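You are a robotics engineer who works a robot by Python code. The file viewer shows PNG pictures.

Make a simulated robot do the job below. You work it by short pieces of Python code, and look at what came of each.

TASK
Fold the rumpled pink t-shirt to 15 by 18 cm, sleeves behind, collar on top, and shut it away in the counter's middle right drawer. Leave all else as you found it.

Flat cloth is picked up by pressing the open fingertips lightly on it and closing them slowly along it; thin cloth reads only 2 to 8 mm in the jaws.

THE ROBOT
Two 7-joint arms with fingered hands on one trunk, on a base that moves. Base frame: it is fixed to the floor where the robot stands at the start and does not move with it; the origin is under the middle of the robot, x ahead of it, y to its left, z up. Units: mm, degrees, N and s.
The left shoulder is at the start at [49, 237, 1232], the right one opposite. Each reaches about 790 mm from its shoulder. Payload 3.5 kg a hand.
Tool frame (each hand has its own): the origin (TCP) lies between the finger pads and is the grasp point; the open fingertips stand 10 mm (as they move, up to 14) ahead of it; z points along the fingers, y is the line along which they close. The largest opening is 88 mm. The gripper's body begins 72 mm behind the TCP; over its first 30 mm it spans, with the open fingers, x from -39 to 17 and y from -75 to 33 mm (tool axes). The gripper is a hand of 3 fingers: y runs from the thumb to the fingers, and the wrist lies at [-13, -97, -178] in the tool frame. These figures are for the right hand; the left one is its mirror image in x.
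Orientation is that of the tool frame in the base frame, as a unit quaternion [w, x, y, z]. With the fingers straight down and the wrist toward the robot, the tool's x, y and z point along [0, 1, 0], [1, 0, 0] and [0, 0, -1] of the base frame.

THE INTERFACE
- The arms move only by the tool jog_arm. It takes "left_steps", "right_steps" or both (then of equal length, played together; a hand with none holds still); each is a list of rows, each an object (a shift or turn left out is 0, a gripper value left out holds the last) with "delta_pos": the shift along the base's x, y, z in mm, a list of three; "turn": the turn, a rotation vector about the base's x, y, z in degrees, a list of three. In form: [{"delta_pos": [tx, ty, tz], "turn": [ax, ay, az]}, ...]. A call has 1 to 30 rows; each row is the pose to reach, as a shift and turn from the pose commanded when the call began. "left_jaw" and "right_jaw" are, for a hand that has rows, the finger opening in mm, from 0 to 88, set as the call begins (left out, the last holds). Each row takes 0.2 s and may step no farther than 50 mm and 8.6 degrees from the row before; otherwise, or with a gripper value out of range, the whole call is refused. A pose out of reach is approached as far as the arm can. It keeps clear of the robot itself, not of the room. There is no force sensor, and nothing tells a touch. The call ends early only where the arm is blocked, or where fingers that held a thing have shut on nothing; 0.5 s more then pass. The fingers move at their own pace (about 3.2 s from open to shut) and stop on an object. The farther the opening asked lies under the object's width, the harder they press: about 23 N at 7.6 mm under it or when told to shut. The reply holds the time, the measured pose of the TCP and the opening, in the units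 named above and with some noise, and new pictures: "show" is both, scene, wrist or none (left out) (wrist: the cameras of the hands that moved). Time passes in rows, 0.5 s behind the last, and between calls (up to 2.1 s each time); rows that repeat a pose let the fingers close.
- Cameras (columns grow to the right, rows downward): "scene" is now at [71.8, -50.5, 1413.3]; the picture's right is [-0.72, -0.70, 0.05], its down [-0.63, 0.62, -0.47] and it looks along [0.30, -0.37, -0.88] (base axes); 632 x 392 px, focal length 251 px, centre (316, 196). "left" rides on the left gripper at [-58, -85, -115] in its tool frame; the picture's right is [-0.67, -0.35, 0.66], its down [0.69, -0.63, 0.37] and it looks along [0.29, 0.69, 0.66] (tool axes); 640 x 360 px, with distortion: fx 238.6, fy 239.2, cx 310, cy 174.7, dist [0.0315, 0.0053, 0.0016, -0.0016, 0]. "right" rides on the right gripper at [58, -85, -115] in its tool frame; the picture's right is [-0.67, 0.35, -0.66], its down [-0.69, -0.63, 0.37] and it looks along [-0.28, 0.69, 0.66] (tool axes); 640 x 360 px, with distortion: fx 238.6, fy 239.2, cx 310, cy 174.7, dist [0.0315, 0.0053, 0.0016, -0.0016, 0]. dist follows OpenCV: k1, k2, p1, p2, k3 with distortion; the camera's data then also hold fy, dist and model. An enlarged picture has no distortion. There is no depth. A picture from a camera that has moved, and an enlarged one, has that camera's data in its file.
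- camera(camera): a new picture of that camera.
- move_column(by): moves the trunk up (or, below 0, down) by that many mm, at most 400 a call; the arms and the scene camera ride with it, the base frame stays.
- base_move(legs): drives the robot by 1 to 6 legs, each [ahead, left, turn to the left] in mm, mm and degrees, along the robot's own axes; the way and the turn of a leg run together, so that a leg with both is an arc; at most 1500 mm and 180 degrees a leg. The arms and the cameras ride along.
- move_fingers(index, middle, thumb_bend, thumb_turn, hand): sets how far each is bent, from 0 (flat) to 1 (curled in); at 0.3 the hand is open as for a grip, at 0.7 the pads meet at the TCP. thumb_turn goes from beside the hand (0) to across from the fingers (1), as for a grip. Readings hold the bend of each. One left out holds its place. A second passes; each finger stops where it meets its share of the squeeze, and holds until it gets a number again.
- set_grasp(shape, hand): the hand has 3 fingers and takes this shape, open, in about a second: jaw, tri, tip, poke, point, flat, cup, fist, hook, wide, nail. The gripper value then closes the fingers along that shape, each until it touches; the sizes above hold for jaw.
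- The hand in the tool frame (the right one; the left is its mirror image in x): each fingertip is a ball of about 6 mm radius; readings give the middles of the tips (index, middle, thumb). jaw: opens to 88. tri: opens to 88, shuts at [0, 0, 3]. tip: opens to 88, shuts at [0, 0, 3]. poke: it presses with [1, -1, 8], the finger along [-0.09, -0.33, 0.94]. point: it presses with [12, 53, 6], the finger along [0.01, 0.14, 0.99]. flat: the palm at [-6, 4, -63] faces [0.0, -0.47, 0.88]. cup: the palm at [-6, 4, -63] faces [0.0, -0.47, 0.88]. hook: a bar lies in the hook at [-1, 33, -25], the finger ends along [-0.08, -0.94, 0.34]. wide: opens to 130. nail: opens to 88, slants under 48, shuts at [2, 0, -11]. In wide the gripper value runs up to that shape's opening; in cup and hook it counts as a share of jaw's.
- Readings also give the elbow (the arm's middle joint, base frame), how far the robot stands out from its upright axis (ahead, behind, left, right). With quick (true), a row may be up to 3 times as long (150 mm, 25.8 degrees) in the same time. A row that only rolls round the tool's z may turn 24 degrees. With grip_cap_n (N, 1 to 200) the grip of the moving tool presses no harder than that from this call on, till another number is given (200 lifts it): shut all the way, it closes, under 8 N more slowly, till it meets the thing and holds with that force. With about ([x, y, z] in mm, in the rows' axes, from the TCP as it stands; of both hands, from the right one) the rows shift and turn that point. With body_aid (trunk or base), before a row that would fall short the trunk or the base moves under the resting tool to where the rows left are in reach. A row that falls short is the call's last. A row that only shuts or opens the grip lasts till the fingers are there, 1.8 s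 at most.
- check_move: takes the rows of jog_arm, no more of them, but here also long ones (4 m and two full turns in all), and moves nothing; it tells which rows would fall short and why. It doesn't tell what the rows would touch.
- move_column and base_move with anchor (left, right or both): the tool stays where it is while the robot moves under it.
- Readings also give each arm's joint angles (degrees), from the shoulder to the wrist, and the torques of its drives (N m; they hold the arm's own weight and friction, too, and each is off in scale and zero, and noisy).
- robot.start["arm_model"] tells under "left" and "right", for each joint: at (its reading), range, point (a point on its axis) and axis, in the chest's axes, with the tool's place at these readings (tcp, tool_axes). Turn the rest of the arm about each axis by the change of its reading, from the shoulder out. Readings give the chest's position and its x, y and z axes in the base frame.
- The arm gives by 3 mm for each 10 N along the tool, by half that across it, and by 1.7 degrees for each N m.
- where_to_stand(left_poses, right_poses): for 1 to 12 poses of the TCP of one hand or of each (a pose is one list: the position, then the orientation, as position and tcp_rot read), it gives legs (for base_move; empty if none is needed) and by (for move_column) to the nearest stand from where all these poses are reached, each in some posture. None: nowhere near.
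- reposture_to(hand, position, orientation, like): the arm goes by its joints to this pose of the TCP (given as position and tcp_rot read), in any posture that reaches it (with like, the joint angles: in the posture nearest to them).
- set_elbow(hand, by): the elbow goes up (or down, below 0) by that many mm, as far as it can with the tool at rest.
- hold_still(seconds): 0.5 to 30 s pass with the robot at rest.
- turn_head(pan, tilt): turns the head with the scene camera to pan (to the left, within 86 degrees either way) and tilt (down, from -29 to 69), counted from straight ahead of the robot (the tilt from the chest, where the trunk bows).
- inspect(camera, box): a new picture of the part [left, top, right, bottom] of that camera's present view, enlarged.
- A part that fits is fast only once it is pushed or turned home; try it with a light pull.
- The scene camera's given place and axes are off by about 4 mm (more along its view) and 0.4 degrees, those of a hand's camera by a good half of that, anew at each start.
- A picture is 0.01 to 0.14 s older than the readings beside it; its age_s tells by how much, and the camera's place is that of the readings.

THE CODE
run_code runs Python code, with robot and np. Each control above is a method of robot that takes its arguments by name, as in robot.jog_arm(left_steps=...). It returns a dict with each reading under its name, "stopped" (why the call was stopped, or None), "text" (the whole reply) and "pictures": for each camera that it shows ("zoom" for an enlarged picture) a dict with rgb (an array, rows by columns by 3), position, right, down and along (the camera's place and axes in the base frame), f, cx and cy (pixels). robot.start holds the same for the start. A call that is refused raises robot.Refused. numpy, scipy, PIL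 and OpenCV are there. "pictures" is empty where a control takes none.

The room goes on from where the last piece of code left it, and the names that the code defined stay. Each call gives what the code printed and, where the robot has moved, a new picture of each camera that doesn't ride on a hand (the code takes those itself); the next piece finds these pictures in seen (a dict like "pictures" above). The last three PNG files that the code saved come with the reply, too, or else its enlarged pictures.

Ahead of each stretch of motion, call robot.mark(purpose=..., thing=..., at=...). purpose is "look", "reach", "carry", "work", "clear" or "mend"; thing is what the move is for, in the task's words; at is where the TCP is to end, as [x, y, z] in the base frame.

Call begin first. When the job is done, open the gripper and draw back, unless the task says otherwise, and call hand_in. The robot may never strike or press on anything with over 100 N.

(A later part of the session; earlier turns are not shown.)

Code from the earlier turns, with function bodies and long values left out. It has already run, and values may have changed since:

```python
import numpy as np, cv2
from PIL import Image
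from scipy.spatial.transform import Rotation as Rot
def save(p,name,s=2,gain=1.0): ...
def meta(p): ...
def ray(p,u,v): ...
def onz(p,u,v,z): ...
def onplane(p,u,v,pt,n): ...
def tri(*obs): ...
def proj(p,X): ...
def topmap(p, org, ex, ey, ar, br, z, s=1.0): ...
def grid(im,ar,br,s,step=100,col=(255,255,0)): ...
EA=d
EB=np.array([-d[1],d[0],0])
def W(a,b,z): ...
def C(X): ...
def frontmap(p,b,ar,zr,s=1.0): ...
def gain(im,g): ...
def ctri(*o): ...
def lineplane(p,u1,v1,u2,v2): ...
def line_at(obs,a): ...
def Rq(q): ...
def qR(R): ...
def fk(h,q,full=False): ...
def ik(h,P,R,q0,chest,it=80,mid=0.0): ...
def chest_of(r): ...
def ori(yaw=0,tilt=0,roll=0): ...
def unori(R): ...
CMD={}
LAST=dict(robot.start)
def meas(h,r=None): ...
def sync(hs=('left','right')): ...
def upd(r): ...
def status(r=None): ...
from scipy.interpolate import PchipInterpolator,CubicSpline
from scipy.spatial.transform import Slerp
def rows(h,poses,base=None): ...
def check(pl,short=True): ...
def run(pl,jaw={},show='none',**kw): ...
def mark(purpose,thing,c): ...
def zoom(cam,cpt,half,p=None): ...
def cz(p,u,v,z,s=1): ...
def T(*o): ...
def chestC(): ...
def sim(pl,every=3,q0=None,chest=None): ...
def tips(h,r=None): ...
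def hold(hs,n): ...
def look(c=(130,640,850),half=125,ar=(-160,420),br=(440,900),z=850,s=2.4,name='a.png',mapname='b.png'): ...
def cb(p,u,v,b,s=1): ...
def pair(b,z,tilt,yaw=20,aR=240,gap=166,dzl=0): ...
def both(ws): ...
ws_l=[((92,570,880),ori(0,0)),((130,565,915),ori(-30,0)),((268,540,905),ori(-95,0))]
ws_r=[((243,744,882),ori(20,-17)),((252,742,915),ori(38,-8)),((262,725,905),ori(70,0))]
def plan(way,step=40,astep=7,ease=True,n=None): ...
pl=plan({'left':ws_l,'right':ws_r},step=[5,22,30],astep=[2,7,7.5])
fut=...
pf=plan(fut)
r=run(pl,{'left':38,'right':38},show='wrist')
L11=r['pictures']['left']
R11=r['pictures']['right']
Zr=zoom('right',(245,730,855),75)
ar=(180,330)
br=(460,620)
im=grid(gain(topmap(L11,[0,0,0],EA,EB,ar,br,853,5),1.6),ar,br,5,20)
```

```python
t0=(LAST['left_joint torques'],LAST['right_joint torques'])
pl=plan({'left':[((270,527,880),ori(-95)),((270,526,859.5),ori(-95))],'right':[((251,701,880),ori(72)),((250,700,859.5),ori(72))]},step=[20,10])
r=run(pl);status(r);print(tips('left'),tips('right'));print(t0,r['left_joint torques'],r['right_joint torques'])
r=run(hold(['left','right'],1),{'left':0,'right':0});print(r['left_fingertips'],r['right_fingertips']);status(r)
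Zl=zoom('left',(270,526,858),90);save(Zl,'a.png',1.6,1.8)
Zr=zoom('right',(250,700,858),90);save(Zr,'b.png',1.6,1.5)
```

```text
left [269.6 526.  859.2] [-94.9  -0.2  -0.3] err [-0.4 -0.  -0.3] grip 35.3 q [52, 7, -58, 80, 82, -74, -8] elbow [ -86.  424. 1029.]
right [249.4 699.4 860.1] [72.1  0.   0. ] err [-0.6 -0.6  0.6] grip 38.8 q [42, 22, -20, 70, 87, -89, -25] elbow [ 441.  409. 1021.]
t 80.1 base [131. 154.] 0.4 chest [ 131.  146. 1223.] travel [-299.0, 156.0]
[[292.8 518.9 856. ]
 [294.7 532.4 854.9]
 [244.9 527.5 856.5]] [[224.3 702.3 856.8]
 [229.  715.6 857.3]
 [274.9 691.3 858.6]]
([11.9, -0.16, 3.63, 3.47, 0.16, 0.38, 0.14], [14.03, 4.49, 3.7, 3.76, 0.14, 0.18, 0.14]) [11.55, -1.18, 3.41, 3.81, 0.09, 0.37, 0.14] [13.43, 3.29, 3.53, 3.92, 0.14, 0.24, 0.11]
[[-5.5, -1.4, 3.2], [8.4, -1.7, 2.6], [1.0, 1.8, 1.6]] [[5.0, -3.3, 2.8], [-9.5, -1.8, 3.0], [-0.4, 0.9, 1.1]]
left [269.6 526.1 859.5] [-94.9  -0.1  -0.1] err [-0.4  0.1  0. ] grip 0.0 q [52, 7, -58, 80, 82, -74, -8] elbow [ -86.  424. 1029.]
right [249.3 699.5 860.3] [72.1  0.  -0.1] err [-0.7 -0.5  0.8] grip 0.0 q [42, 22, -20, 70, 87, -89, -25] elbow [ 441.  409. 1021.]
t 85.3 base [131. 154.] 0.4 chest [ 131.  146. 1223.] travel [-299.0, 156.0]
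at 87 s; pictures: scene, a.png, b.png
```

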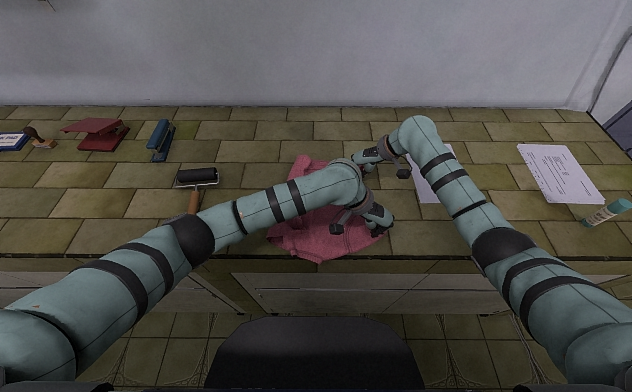

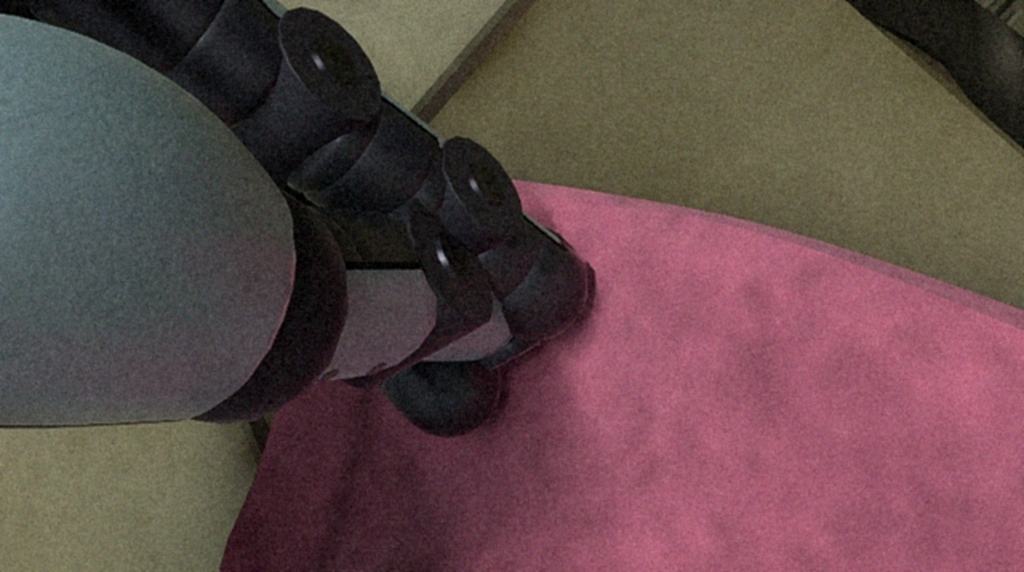

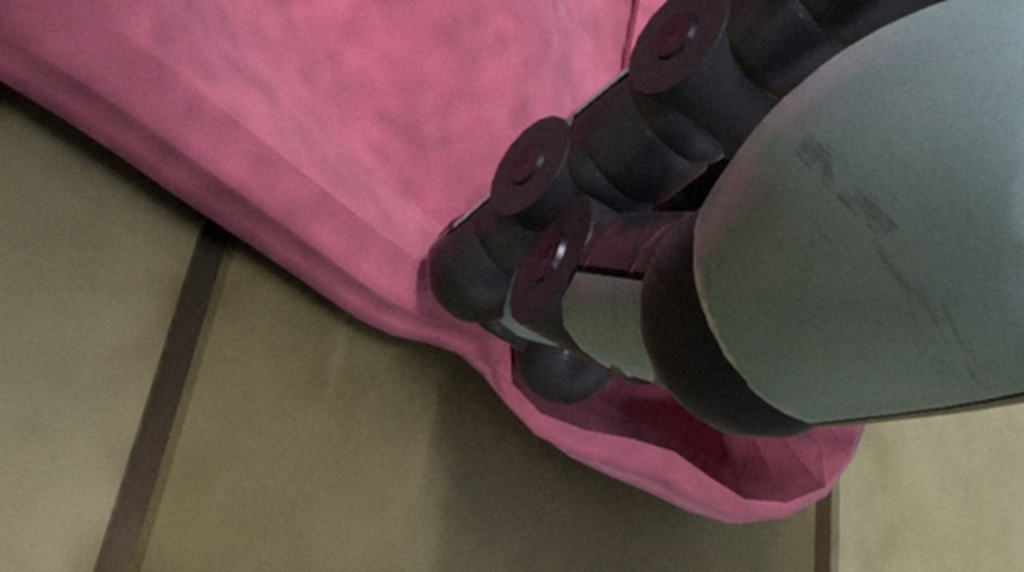

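```python
mark('mend','pink t-shirt',[250,700,854])
r=run({h:[(CMD[h][0]+[0,0,2],CMD[h][1])] for h in('left','right')},{'left':40,'right':40})
if min(r['left_grip_width'],r['right_grip_width'])<36: r=run(hold(['left','right'],1),{'left':40,'right':40})
def rep(r,hs=('left','right')):
    for h in hs:
        p,R=meas(h,r);print(h,'cmdz',round(CMD[h][0][2],1),'err',(p-CMD[h][0]).round(1),'w',r[h+'_grip_width'],'tipz',tips(h,r)[:,2],'tq',r[h+'_joint torques'])
rep(r)
for z in (856,853.5):
    r=run({h:[(np.r_[CMD[h][0][:2],z],CMD[h][1])] for h in('left','right')});rep(r)
```

```text
left cmdz 861.5 err [-0.8  0.1 -0.3] w 37.6 tipz [857.6 857.1 859.5] tq [11.5, -1.01, 3.22, 3.89, 0.17, 0.39, 0.16]
right cmdz 861.5 err [-0.6 -0.4  0.8] w 39.1 tipz [859.4 859.2 860.5] tq [13.53, 3.45, 3.68, 3.68, 0.17, 0.19, 0.07]
left cmdz 856.0 err [-0.4  0.1  0.5] w 37.6 tipz [852.9 852.4 853.2] tq [10.38, -0.54, 2.71, 3.69, 0.12, 0.3, 0.1]
right cmdz 856.0 err [-0.5 -0.3  1. ] w 39.5 tipz [854.3 853.9 855.2] tq [13.27, 3.17, 3.48, 3.73, 0.13, 0.2, 0.1]
left cmdz 853.5 err [-0.9 -0.2  2.2] w 39.5 tipz [852.1 852.6 853.3] tq [9.57, -0.43, 1.34, 2.3, 0.07, -0.34, 0.18]
right cmdz 853.5 err [-1.1 -0.4  2.7] w 39.9 tipz [853.  853.3 854.3] tq [11.9, 2.9, 2.66, 2.4, -0.15, -0.08, 0.08]
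at 90 s; pictures: scene
```

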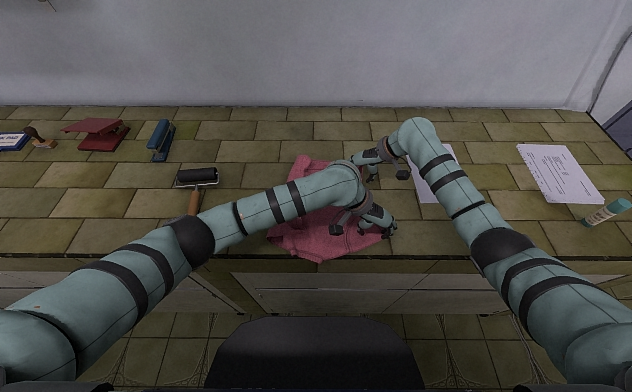

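```python
r=run(hold(['left','right'],1),{'left':0,'right':0});print(r['left_fingertips'],r['right_fingertips']);rep(r)
Zl=zoom('left',(270,526,858),90);save(Zl,'a.png',1.6,1.8)
Zr=zoom('right',(250,700,858),90);save(Zr,'b.png',1.6,1.5)
```

```text
[[-6.4, 1.7, 2.6], [8.5, 0.7, 2.8], [0.1, -9.1, 2.9]] [[5.0, 2.9, 4.1], [-8.5, 4.2, 3.8], [-0.3, -8.6, 3.7]]
left cmdz 853.5 err [-1.3 -0.7  2.8] w 0.0 tipz [853.7 853.5 853.4] tq [8.86, -0.26, 1.02, 2.31, -0.12, 0.06, 0.01]
right cmdz 853.5 err [-1.7 -0.6  3.6] w 0.0 tipz [853.  853.3 853.4] tq [10.72, 3.83, 2.31, 1.97, -0.37, -0.2, 0.04]
at 93 s; pictures: scene, a.png, b.png
```

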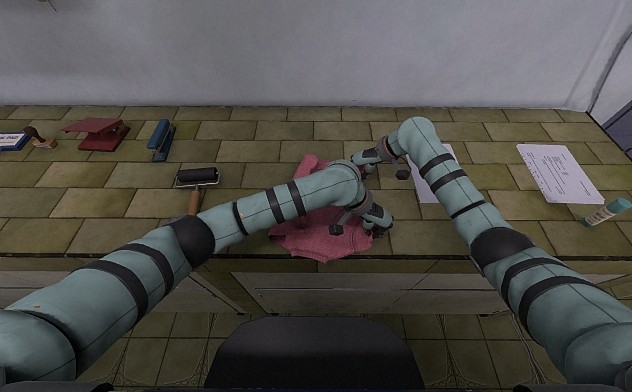

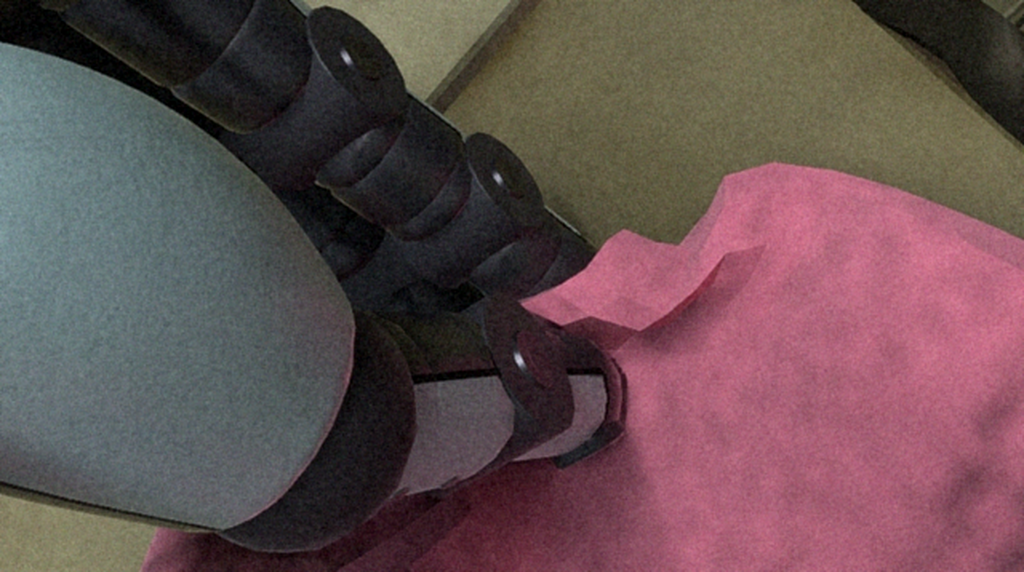

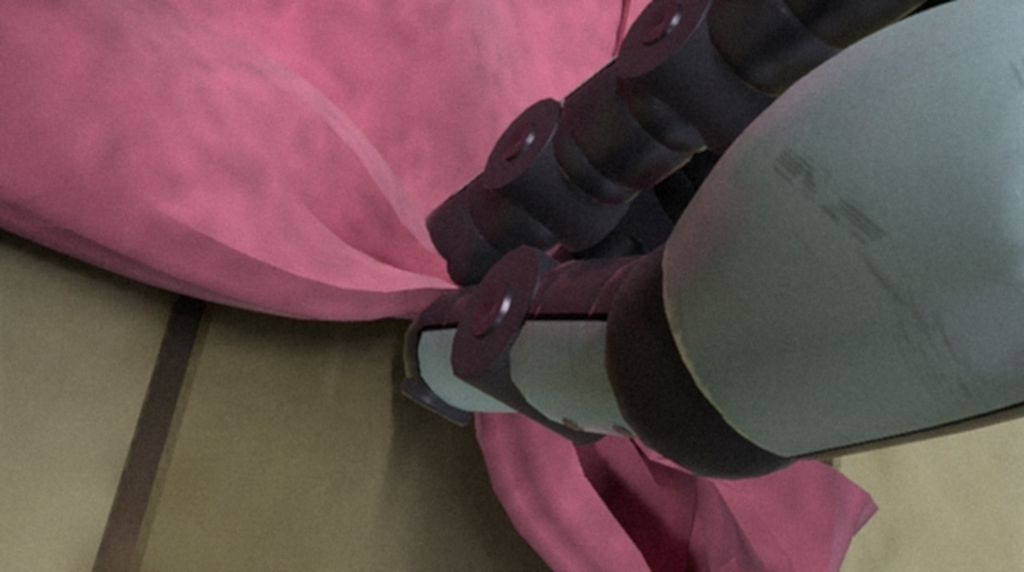

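```python
mark('work','pink t-shirt',[30,725,1185])
pl=plan({'left':[((250,530,925),ori(-94,-4)),((140,548,1095),ori(-92,-8)),((30,556,1215),ori(-90,-8))],
         'right':[((232,702,915),ori(72,5)),((130,719,1068),ori(72,14)),((30,725,1185),ori(72,22))]},step=[22,32,32])
if check(pl):
    r=run(pl);r=run(hold(['left','right'],2),show='wrist');status(r);print(r['left_fingertips'],r['right_fingertips'])
    Za=zoom('scene',(30,620,1000),125);save(Za,'a.png',2,1.7)
    save(r['pictures']['left'],'b.png',2,1.4);save(r['pictures']['right'],'c.png',2,1.3)
```

```text
16 rows: every row is in reach
left [  29.7  555.5 1215.2] [-90.1  -8.2  -0.3] err [-0.3 -0.5  0.2] grip 0.0 q [84, 54, -40, 104, 146, -111, 20] elbow [-265.  457. 1265.]
right [  29.3  723.8 1186.1] [72.3 22.2 -0. ] err [-0.7 -1.2  1.1] grip 0.0 q [77, 12, -21, 68, 94, -85, 2] elbow [ 342.  498. 1166.]
t 97.8 base [131. 154.] 0.4 chest [ 129.  147. 1223.] travel [-299.0, 156.0]
[[-5.6, 1.8, 3.4], [8.5, 0.7, 2.8], [1.3, -8.8, 2.8]] [[5.0, 2.9, 4.1], [-9.9, 4.5, 4.2], [-1.0, -8.3, 4.0]]
at 99 s; pictures: scene, a.png, b.png, c.png
```

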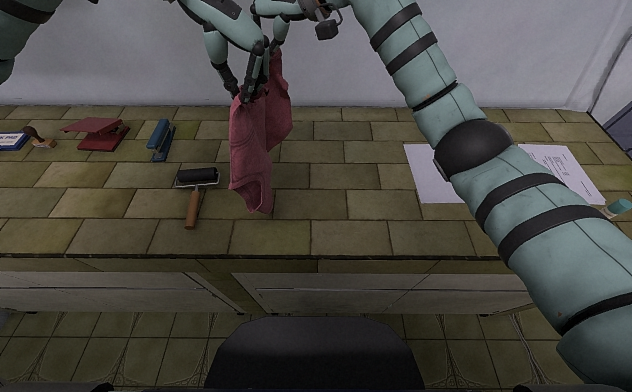

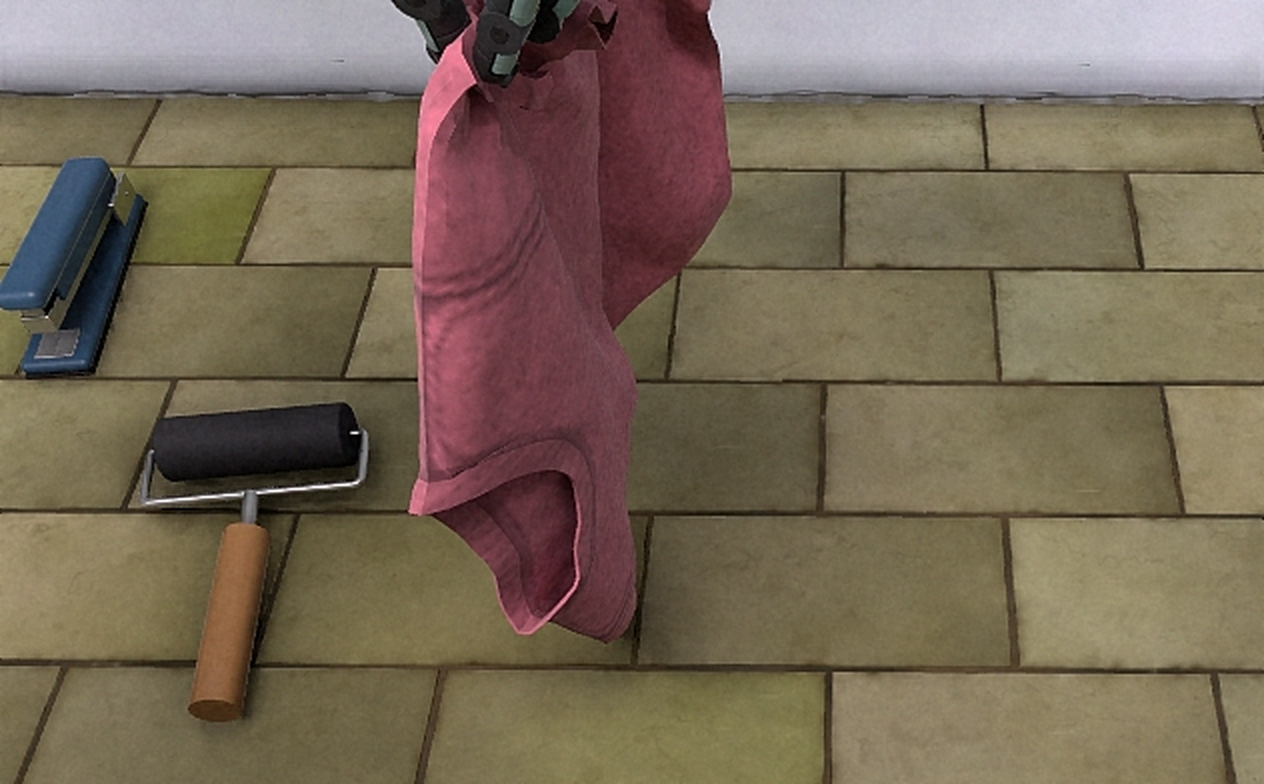

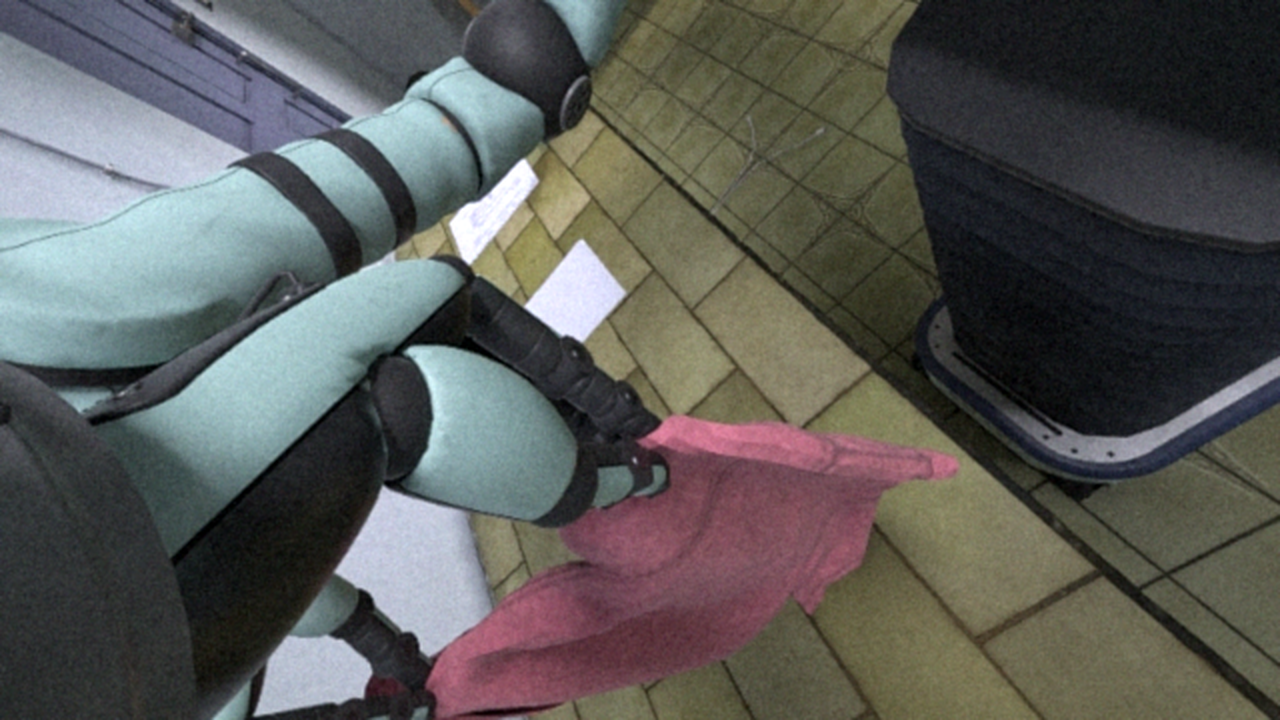

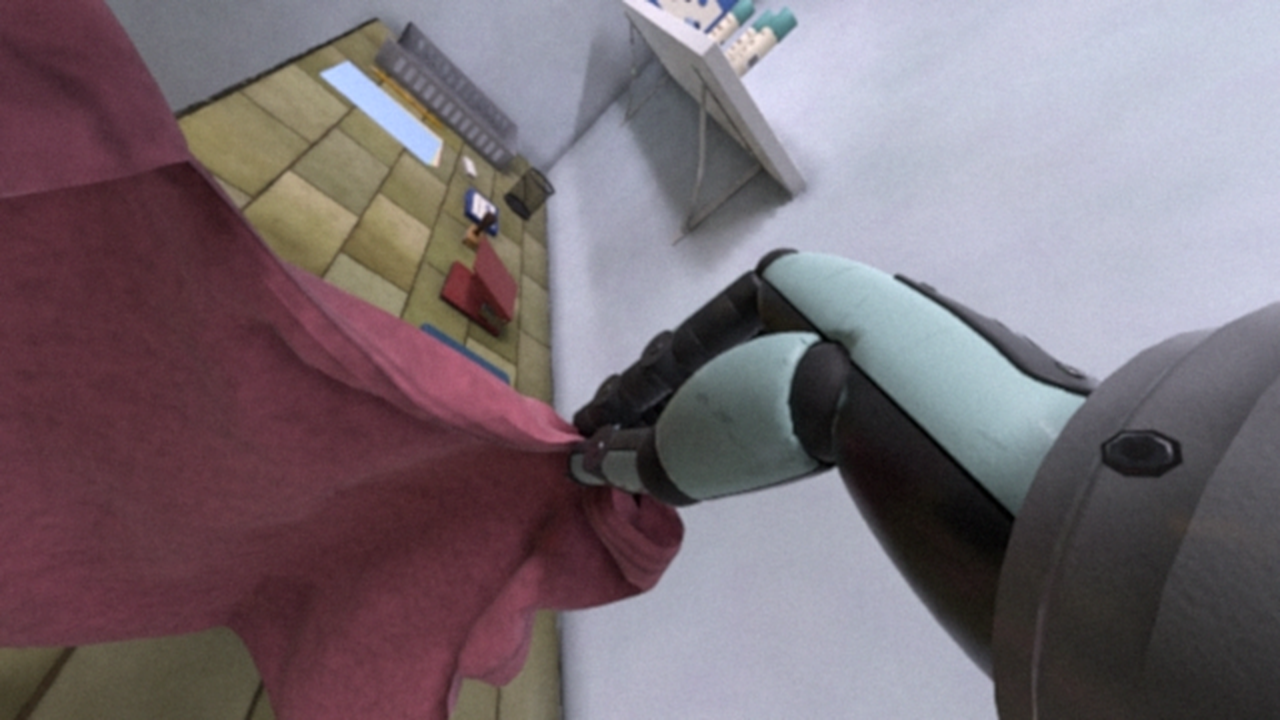

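```python
S=robot.camera(camera='scene')['pictures']['scene']
Za=robot.inspect(camera='scene',box=[190,20,350,140])['pictures']['zoom'];save(Za,'a.png',2.2,2.0)
Zb=robot.inspect(camera='right',box=[150,200,430,358])['pictures']['zoom'];save(Zb,'b.png',2,2.2)
Zc=robot.inspect(camera='left',box=[190,190,490,359])['pictures']['zoom'];save(Zc,'c.png',2,2.0)
```

```text
at 103 s; pictures: a.png, b.png, c.png
```

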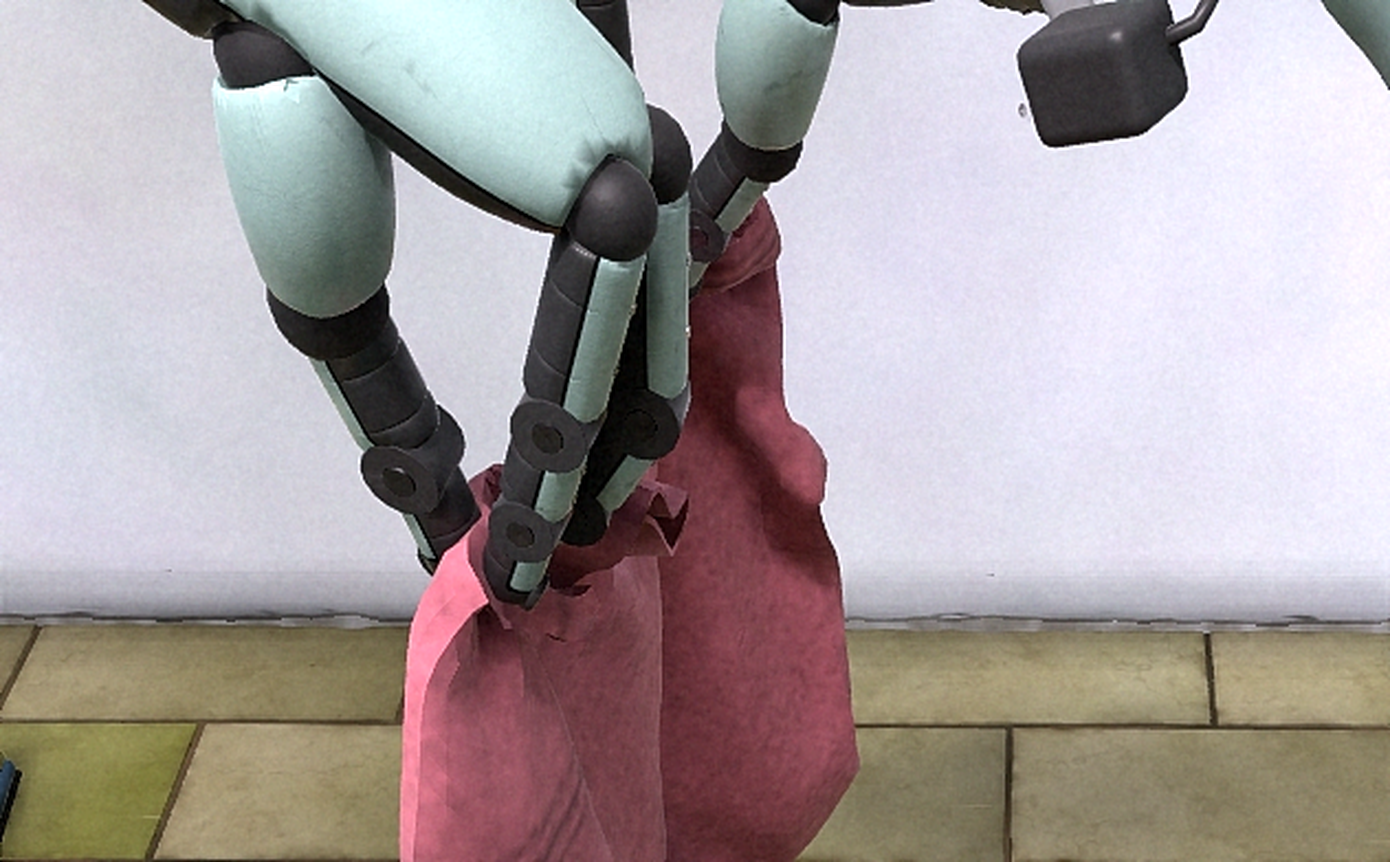

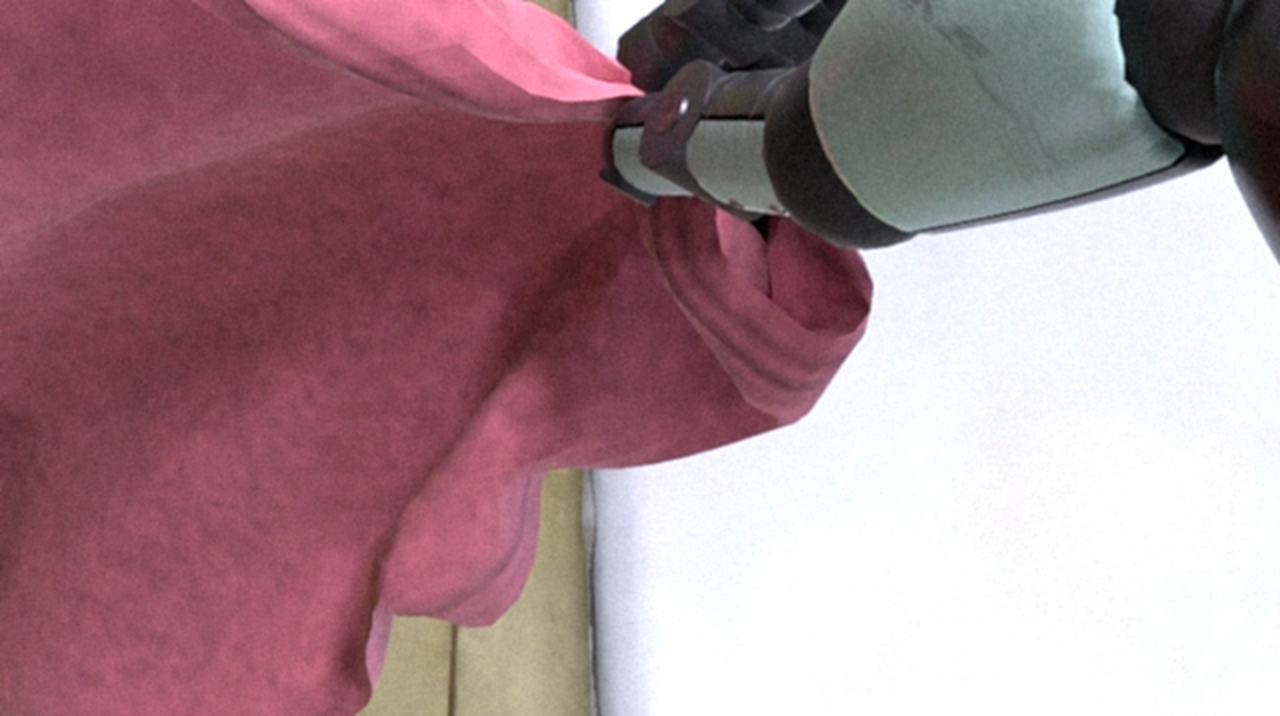

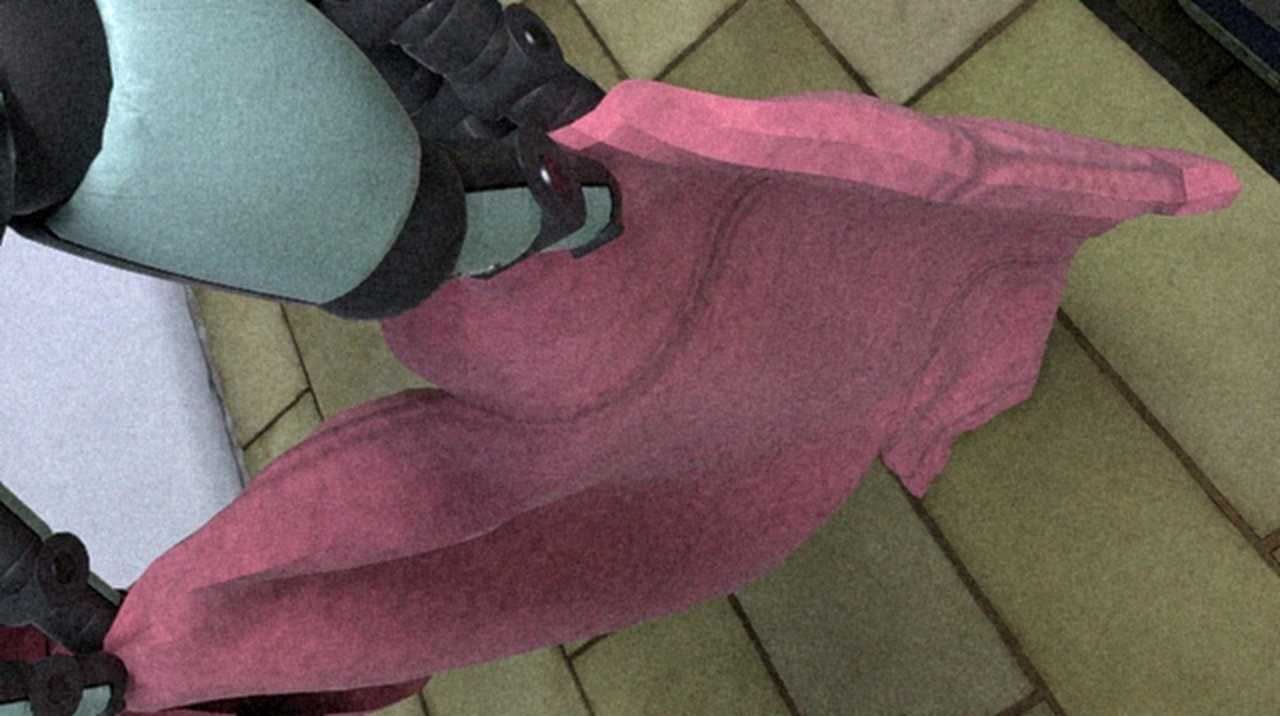

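```python
Lf=robot.camera(camera='left')['pictures']['left']
Zs=zoom('scene',(30,620,1000),125);save(Zs,'a.png',2,1.8)
print('collar R tip',T((Zs,412,512,2),(Zc,1238,190,2)))
print('collar L tip',T((Zs,528,633,2),(Zc,1030,398,2)))
print('shoulder R',T((Zs,422,292,2),(Zc,968,150,2)))
print('low',T((Zs,610,641,2),(Zc,920,495,2)))
pl=plan({'left':[((40,535,1212),ori(-92,0))],'right':[((40,719,1185),ori(92,14))]},step=10,astep=5)
check(pl);sim(pl,9)
```

```text
collar R tip (array([ -14.6,  492.5, 1090.2]), [0.4, 0.4])
collar L tip (array([-22. , 581.6, 884.3]), [17.6, 17.6])
shoulder R (array([   4.1,  518.1, 1162.2]), [0.8, 0.8])
low (array([-21.3, 695.1, 694.6]), [25.8, 25.8])
6 rows: every row is in reach
left 0 [  31.  554. 1215.] [-90.  -7.  -0.] e0 [84, 54, -40, 105, 145, -109, 18] elb [-269.  459. 1264.] wr [ -43.  567. 1403.]
left 5 [  40.  535. 1212.] [-92.   0.   0.] e0 [79, 56, -37, 110, 144, -100, 14] elb [-285.  449. 1249.] wr [ -56.  551. 1390.]
right 0 [  31.  724. 1185.] [74. 21. -0.] e0 [78, 13, -21, 66, 96, -86, 0] elb [ 340.  502. 1169.] wr [ 183.  693. 1316.]
right 5 [  40.  719. 1185.] [92. 14.  0.] e0 [89, 9, -18, 43, 114, -104, -17] elb [ 307.  506. 1223.] wr [ 176.  736. 1334.]
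at 106 s; pictures: scene, a.png
```

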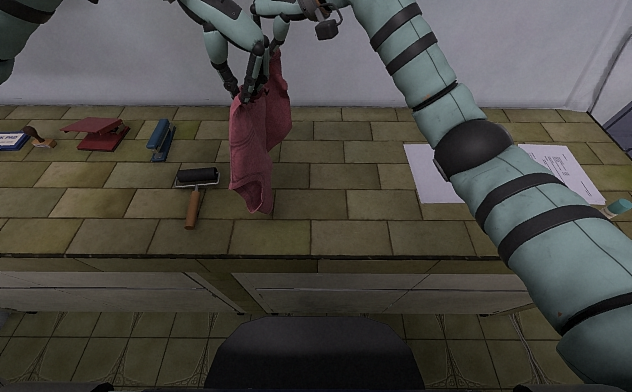

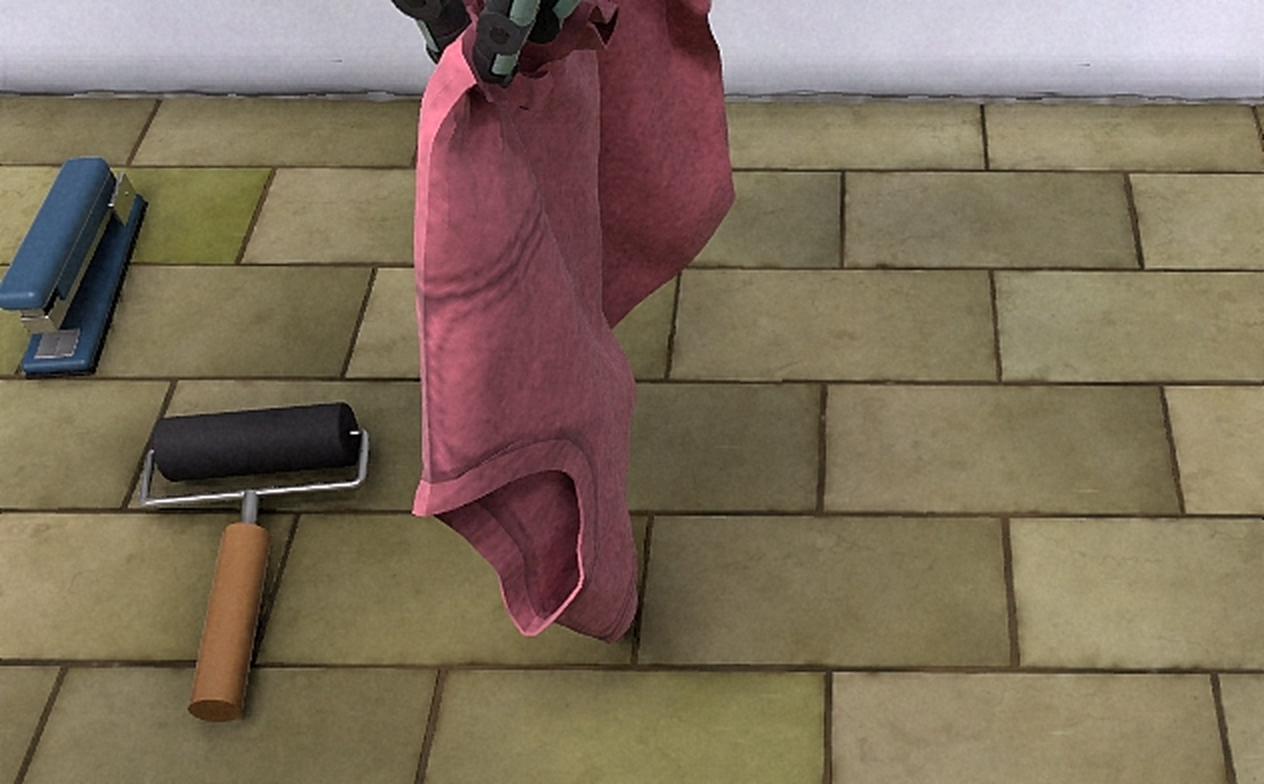

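```python
r=run(pl);r=run(hold(['left','right'],2),show='wrist');status(r);print(r['left_fingertips'],r['right_fingertips'])
Zs=zoom('scene',(50,620,1050),130);save(Zs,'a.png',2,1.8)
save(r['pictures']['left'],'b.png',2,1.4);save(r['pictures']['right'],'c.png',2,1.5)
```

```text
left [  39.5  534.8 1212.1] [-92.2   0.1  -0.1] err [-0.5 -0.2  0.1] grip 0.0 q [77, 54, -33, 110, 144, -104, 16] elbow [-278.  450. 1238.]
right [  39.3  718.5 1186. ] [92.  13.9 -0.4] err [-0.7 -0.5  1. ] grip 0.0 q [89, 10, -19, 44, 114, -104, -16] elbow [ 309.  503. 1224.]
t 111.1 base [131. 154.] 0.4 chest [ 129.  147. 1223.] travel [-299.0, 156.0]
[[-5.6, 1.8, 3.4], [8.5, 0.7, 2.8], [1.3, -8.8, 2.8]] [[5.0, 2.9, 4.1], [-7.6, 3.5, 3.3], [-1.0, -8.3, 4.0]]
at 112 s; pictures: scene, a.png, b.png, c.png
```

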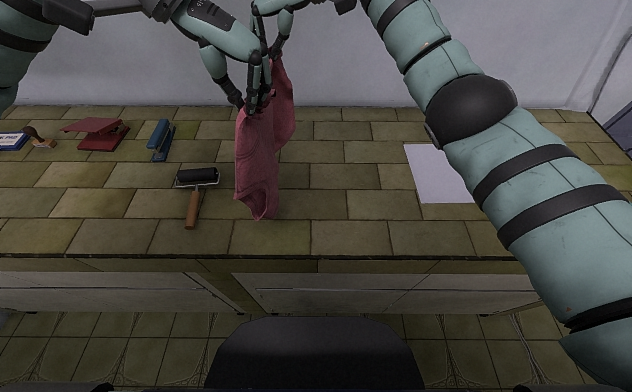

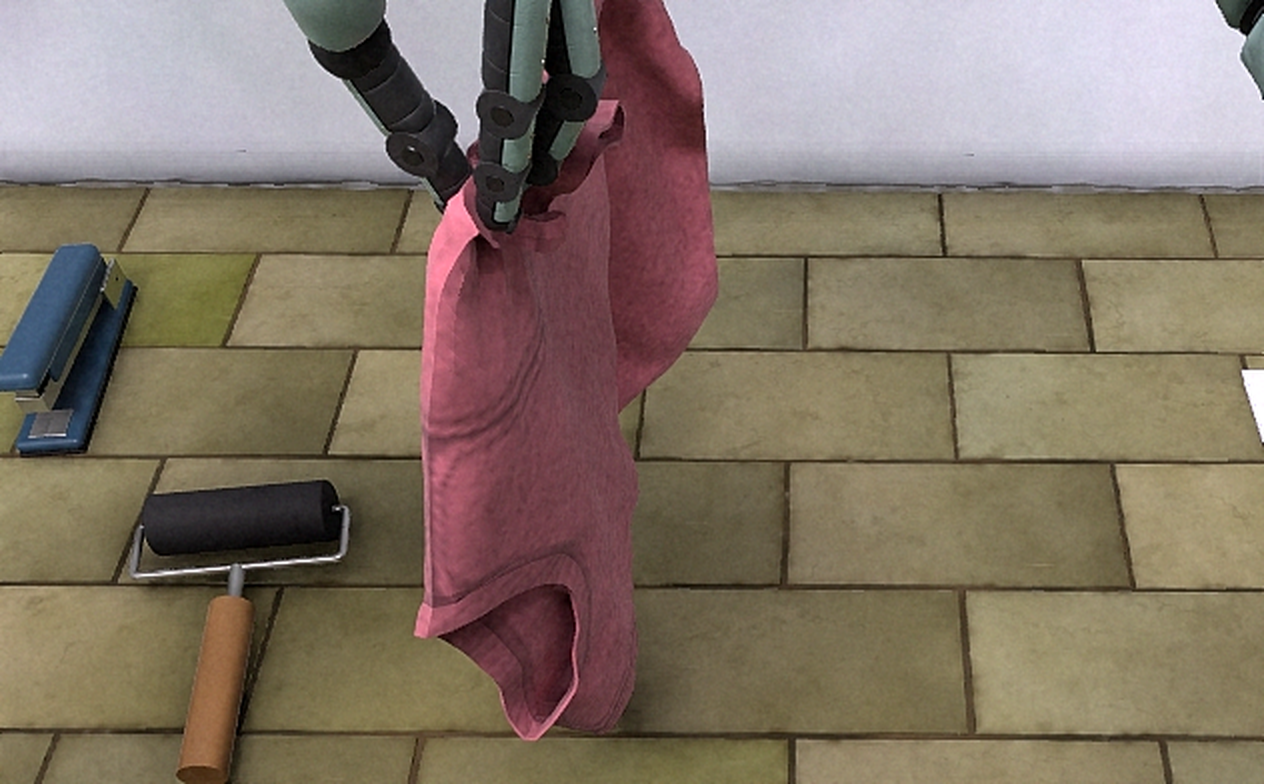

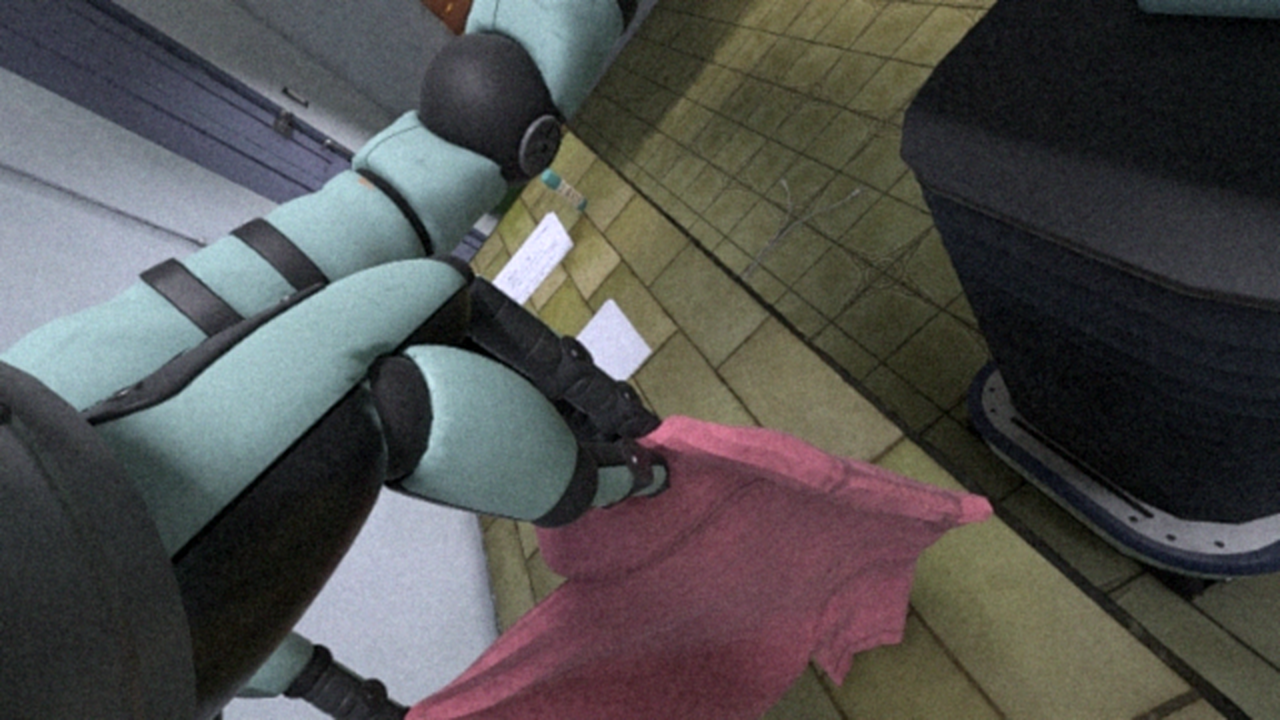

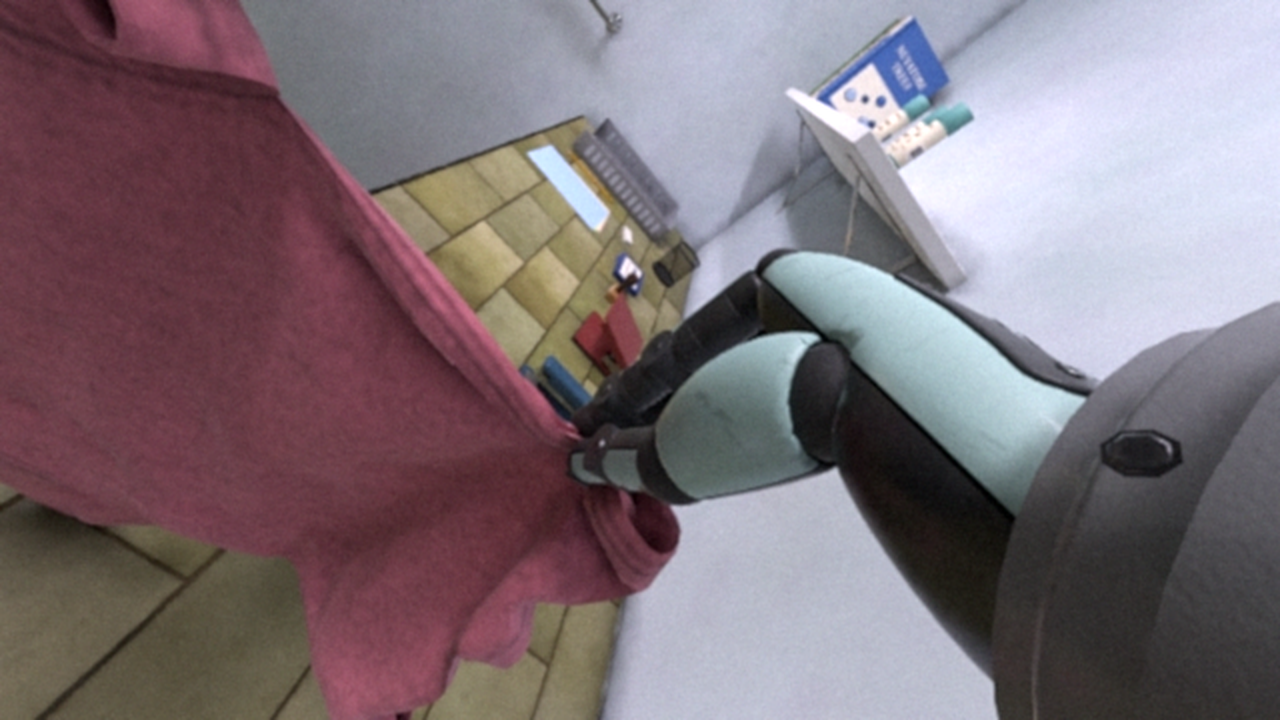

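```python
mark('work','pink t-shirt',[312,722,872])
pl=plan({'left':[((8,538,1200),ori(-92,-3)),((140,540,1100),ori(-92,-10)),((275,542,965),ori(-92,-15)),((345,543,876),ori(-92,-15))],
         'right':[((8,722,1170),ori(86,20)),((135,723,1072),ori(86,18)),((255,724,948),ori(86,16)),((312,724,874),ori(86,15))]},step=[14,24,24,18])
if check(pl):
    r=run(pl,show='wrist');status(r)
    Z8=look((180,620,850),125,ar=(-20,420),br=(440,840),z=851,s=2.6)
    L12=r['pictures']['left'];R12=r['pictures']['right'];save(R12,'c.png',2,1.3)
```

```text
25 rows: every row is in reach
left [345.  542.7 876.2] [-92.2 -15.1  -0.2] err [-0.  -0.3  0.2] grip 0.0 q [80, -10, -77, 49, 100, -69, -2] elbow [  36.  449. 1136.]
right [311.5 723.4 874.6] [86.  15.2 -0. ] err [-0.5 -0.6  0.6] grip 0.0 q [50, 25, -10, 43, 113, -101, -56] elbow [ 450.  438. 1058.]
t 118.2 base [131. 154.] 0.4 chest [ 132.  147. 1223.] travel [-299.0, 156.0]
at 119 s; pictures: scene, a.png, b.png, c.png
```

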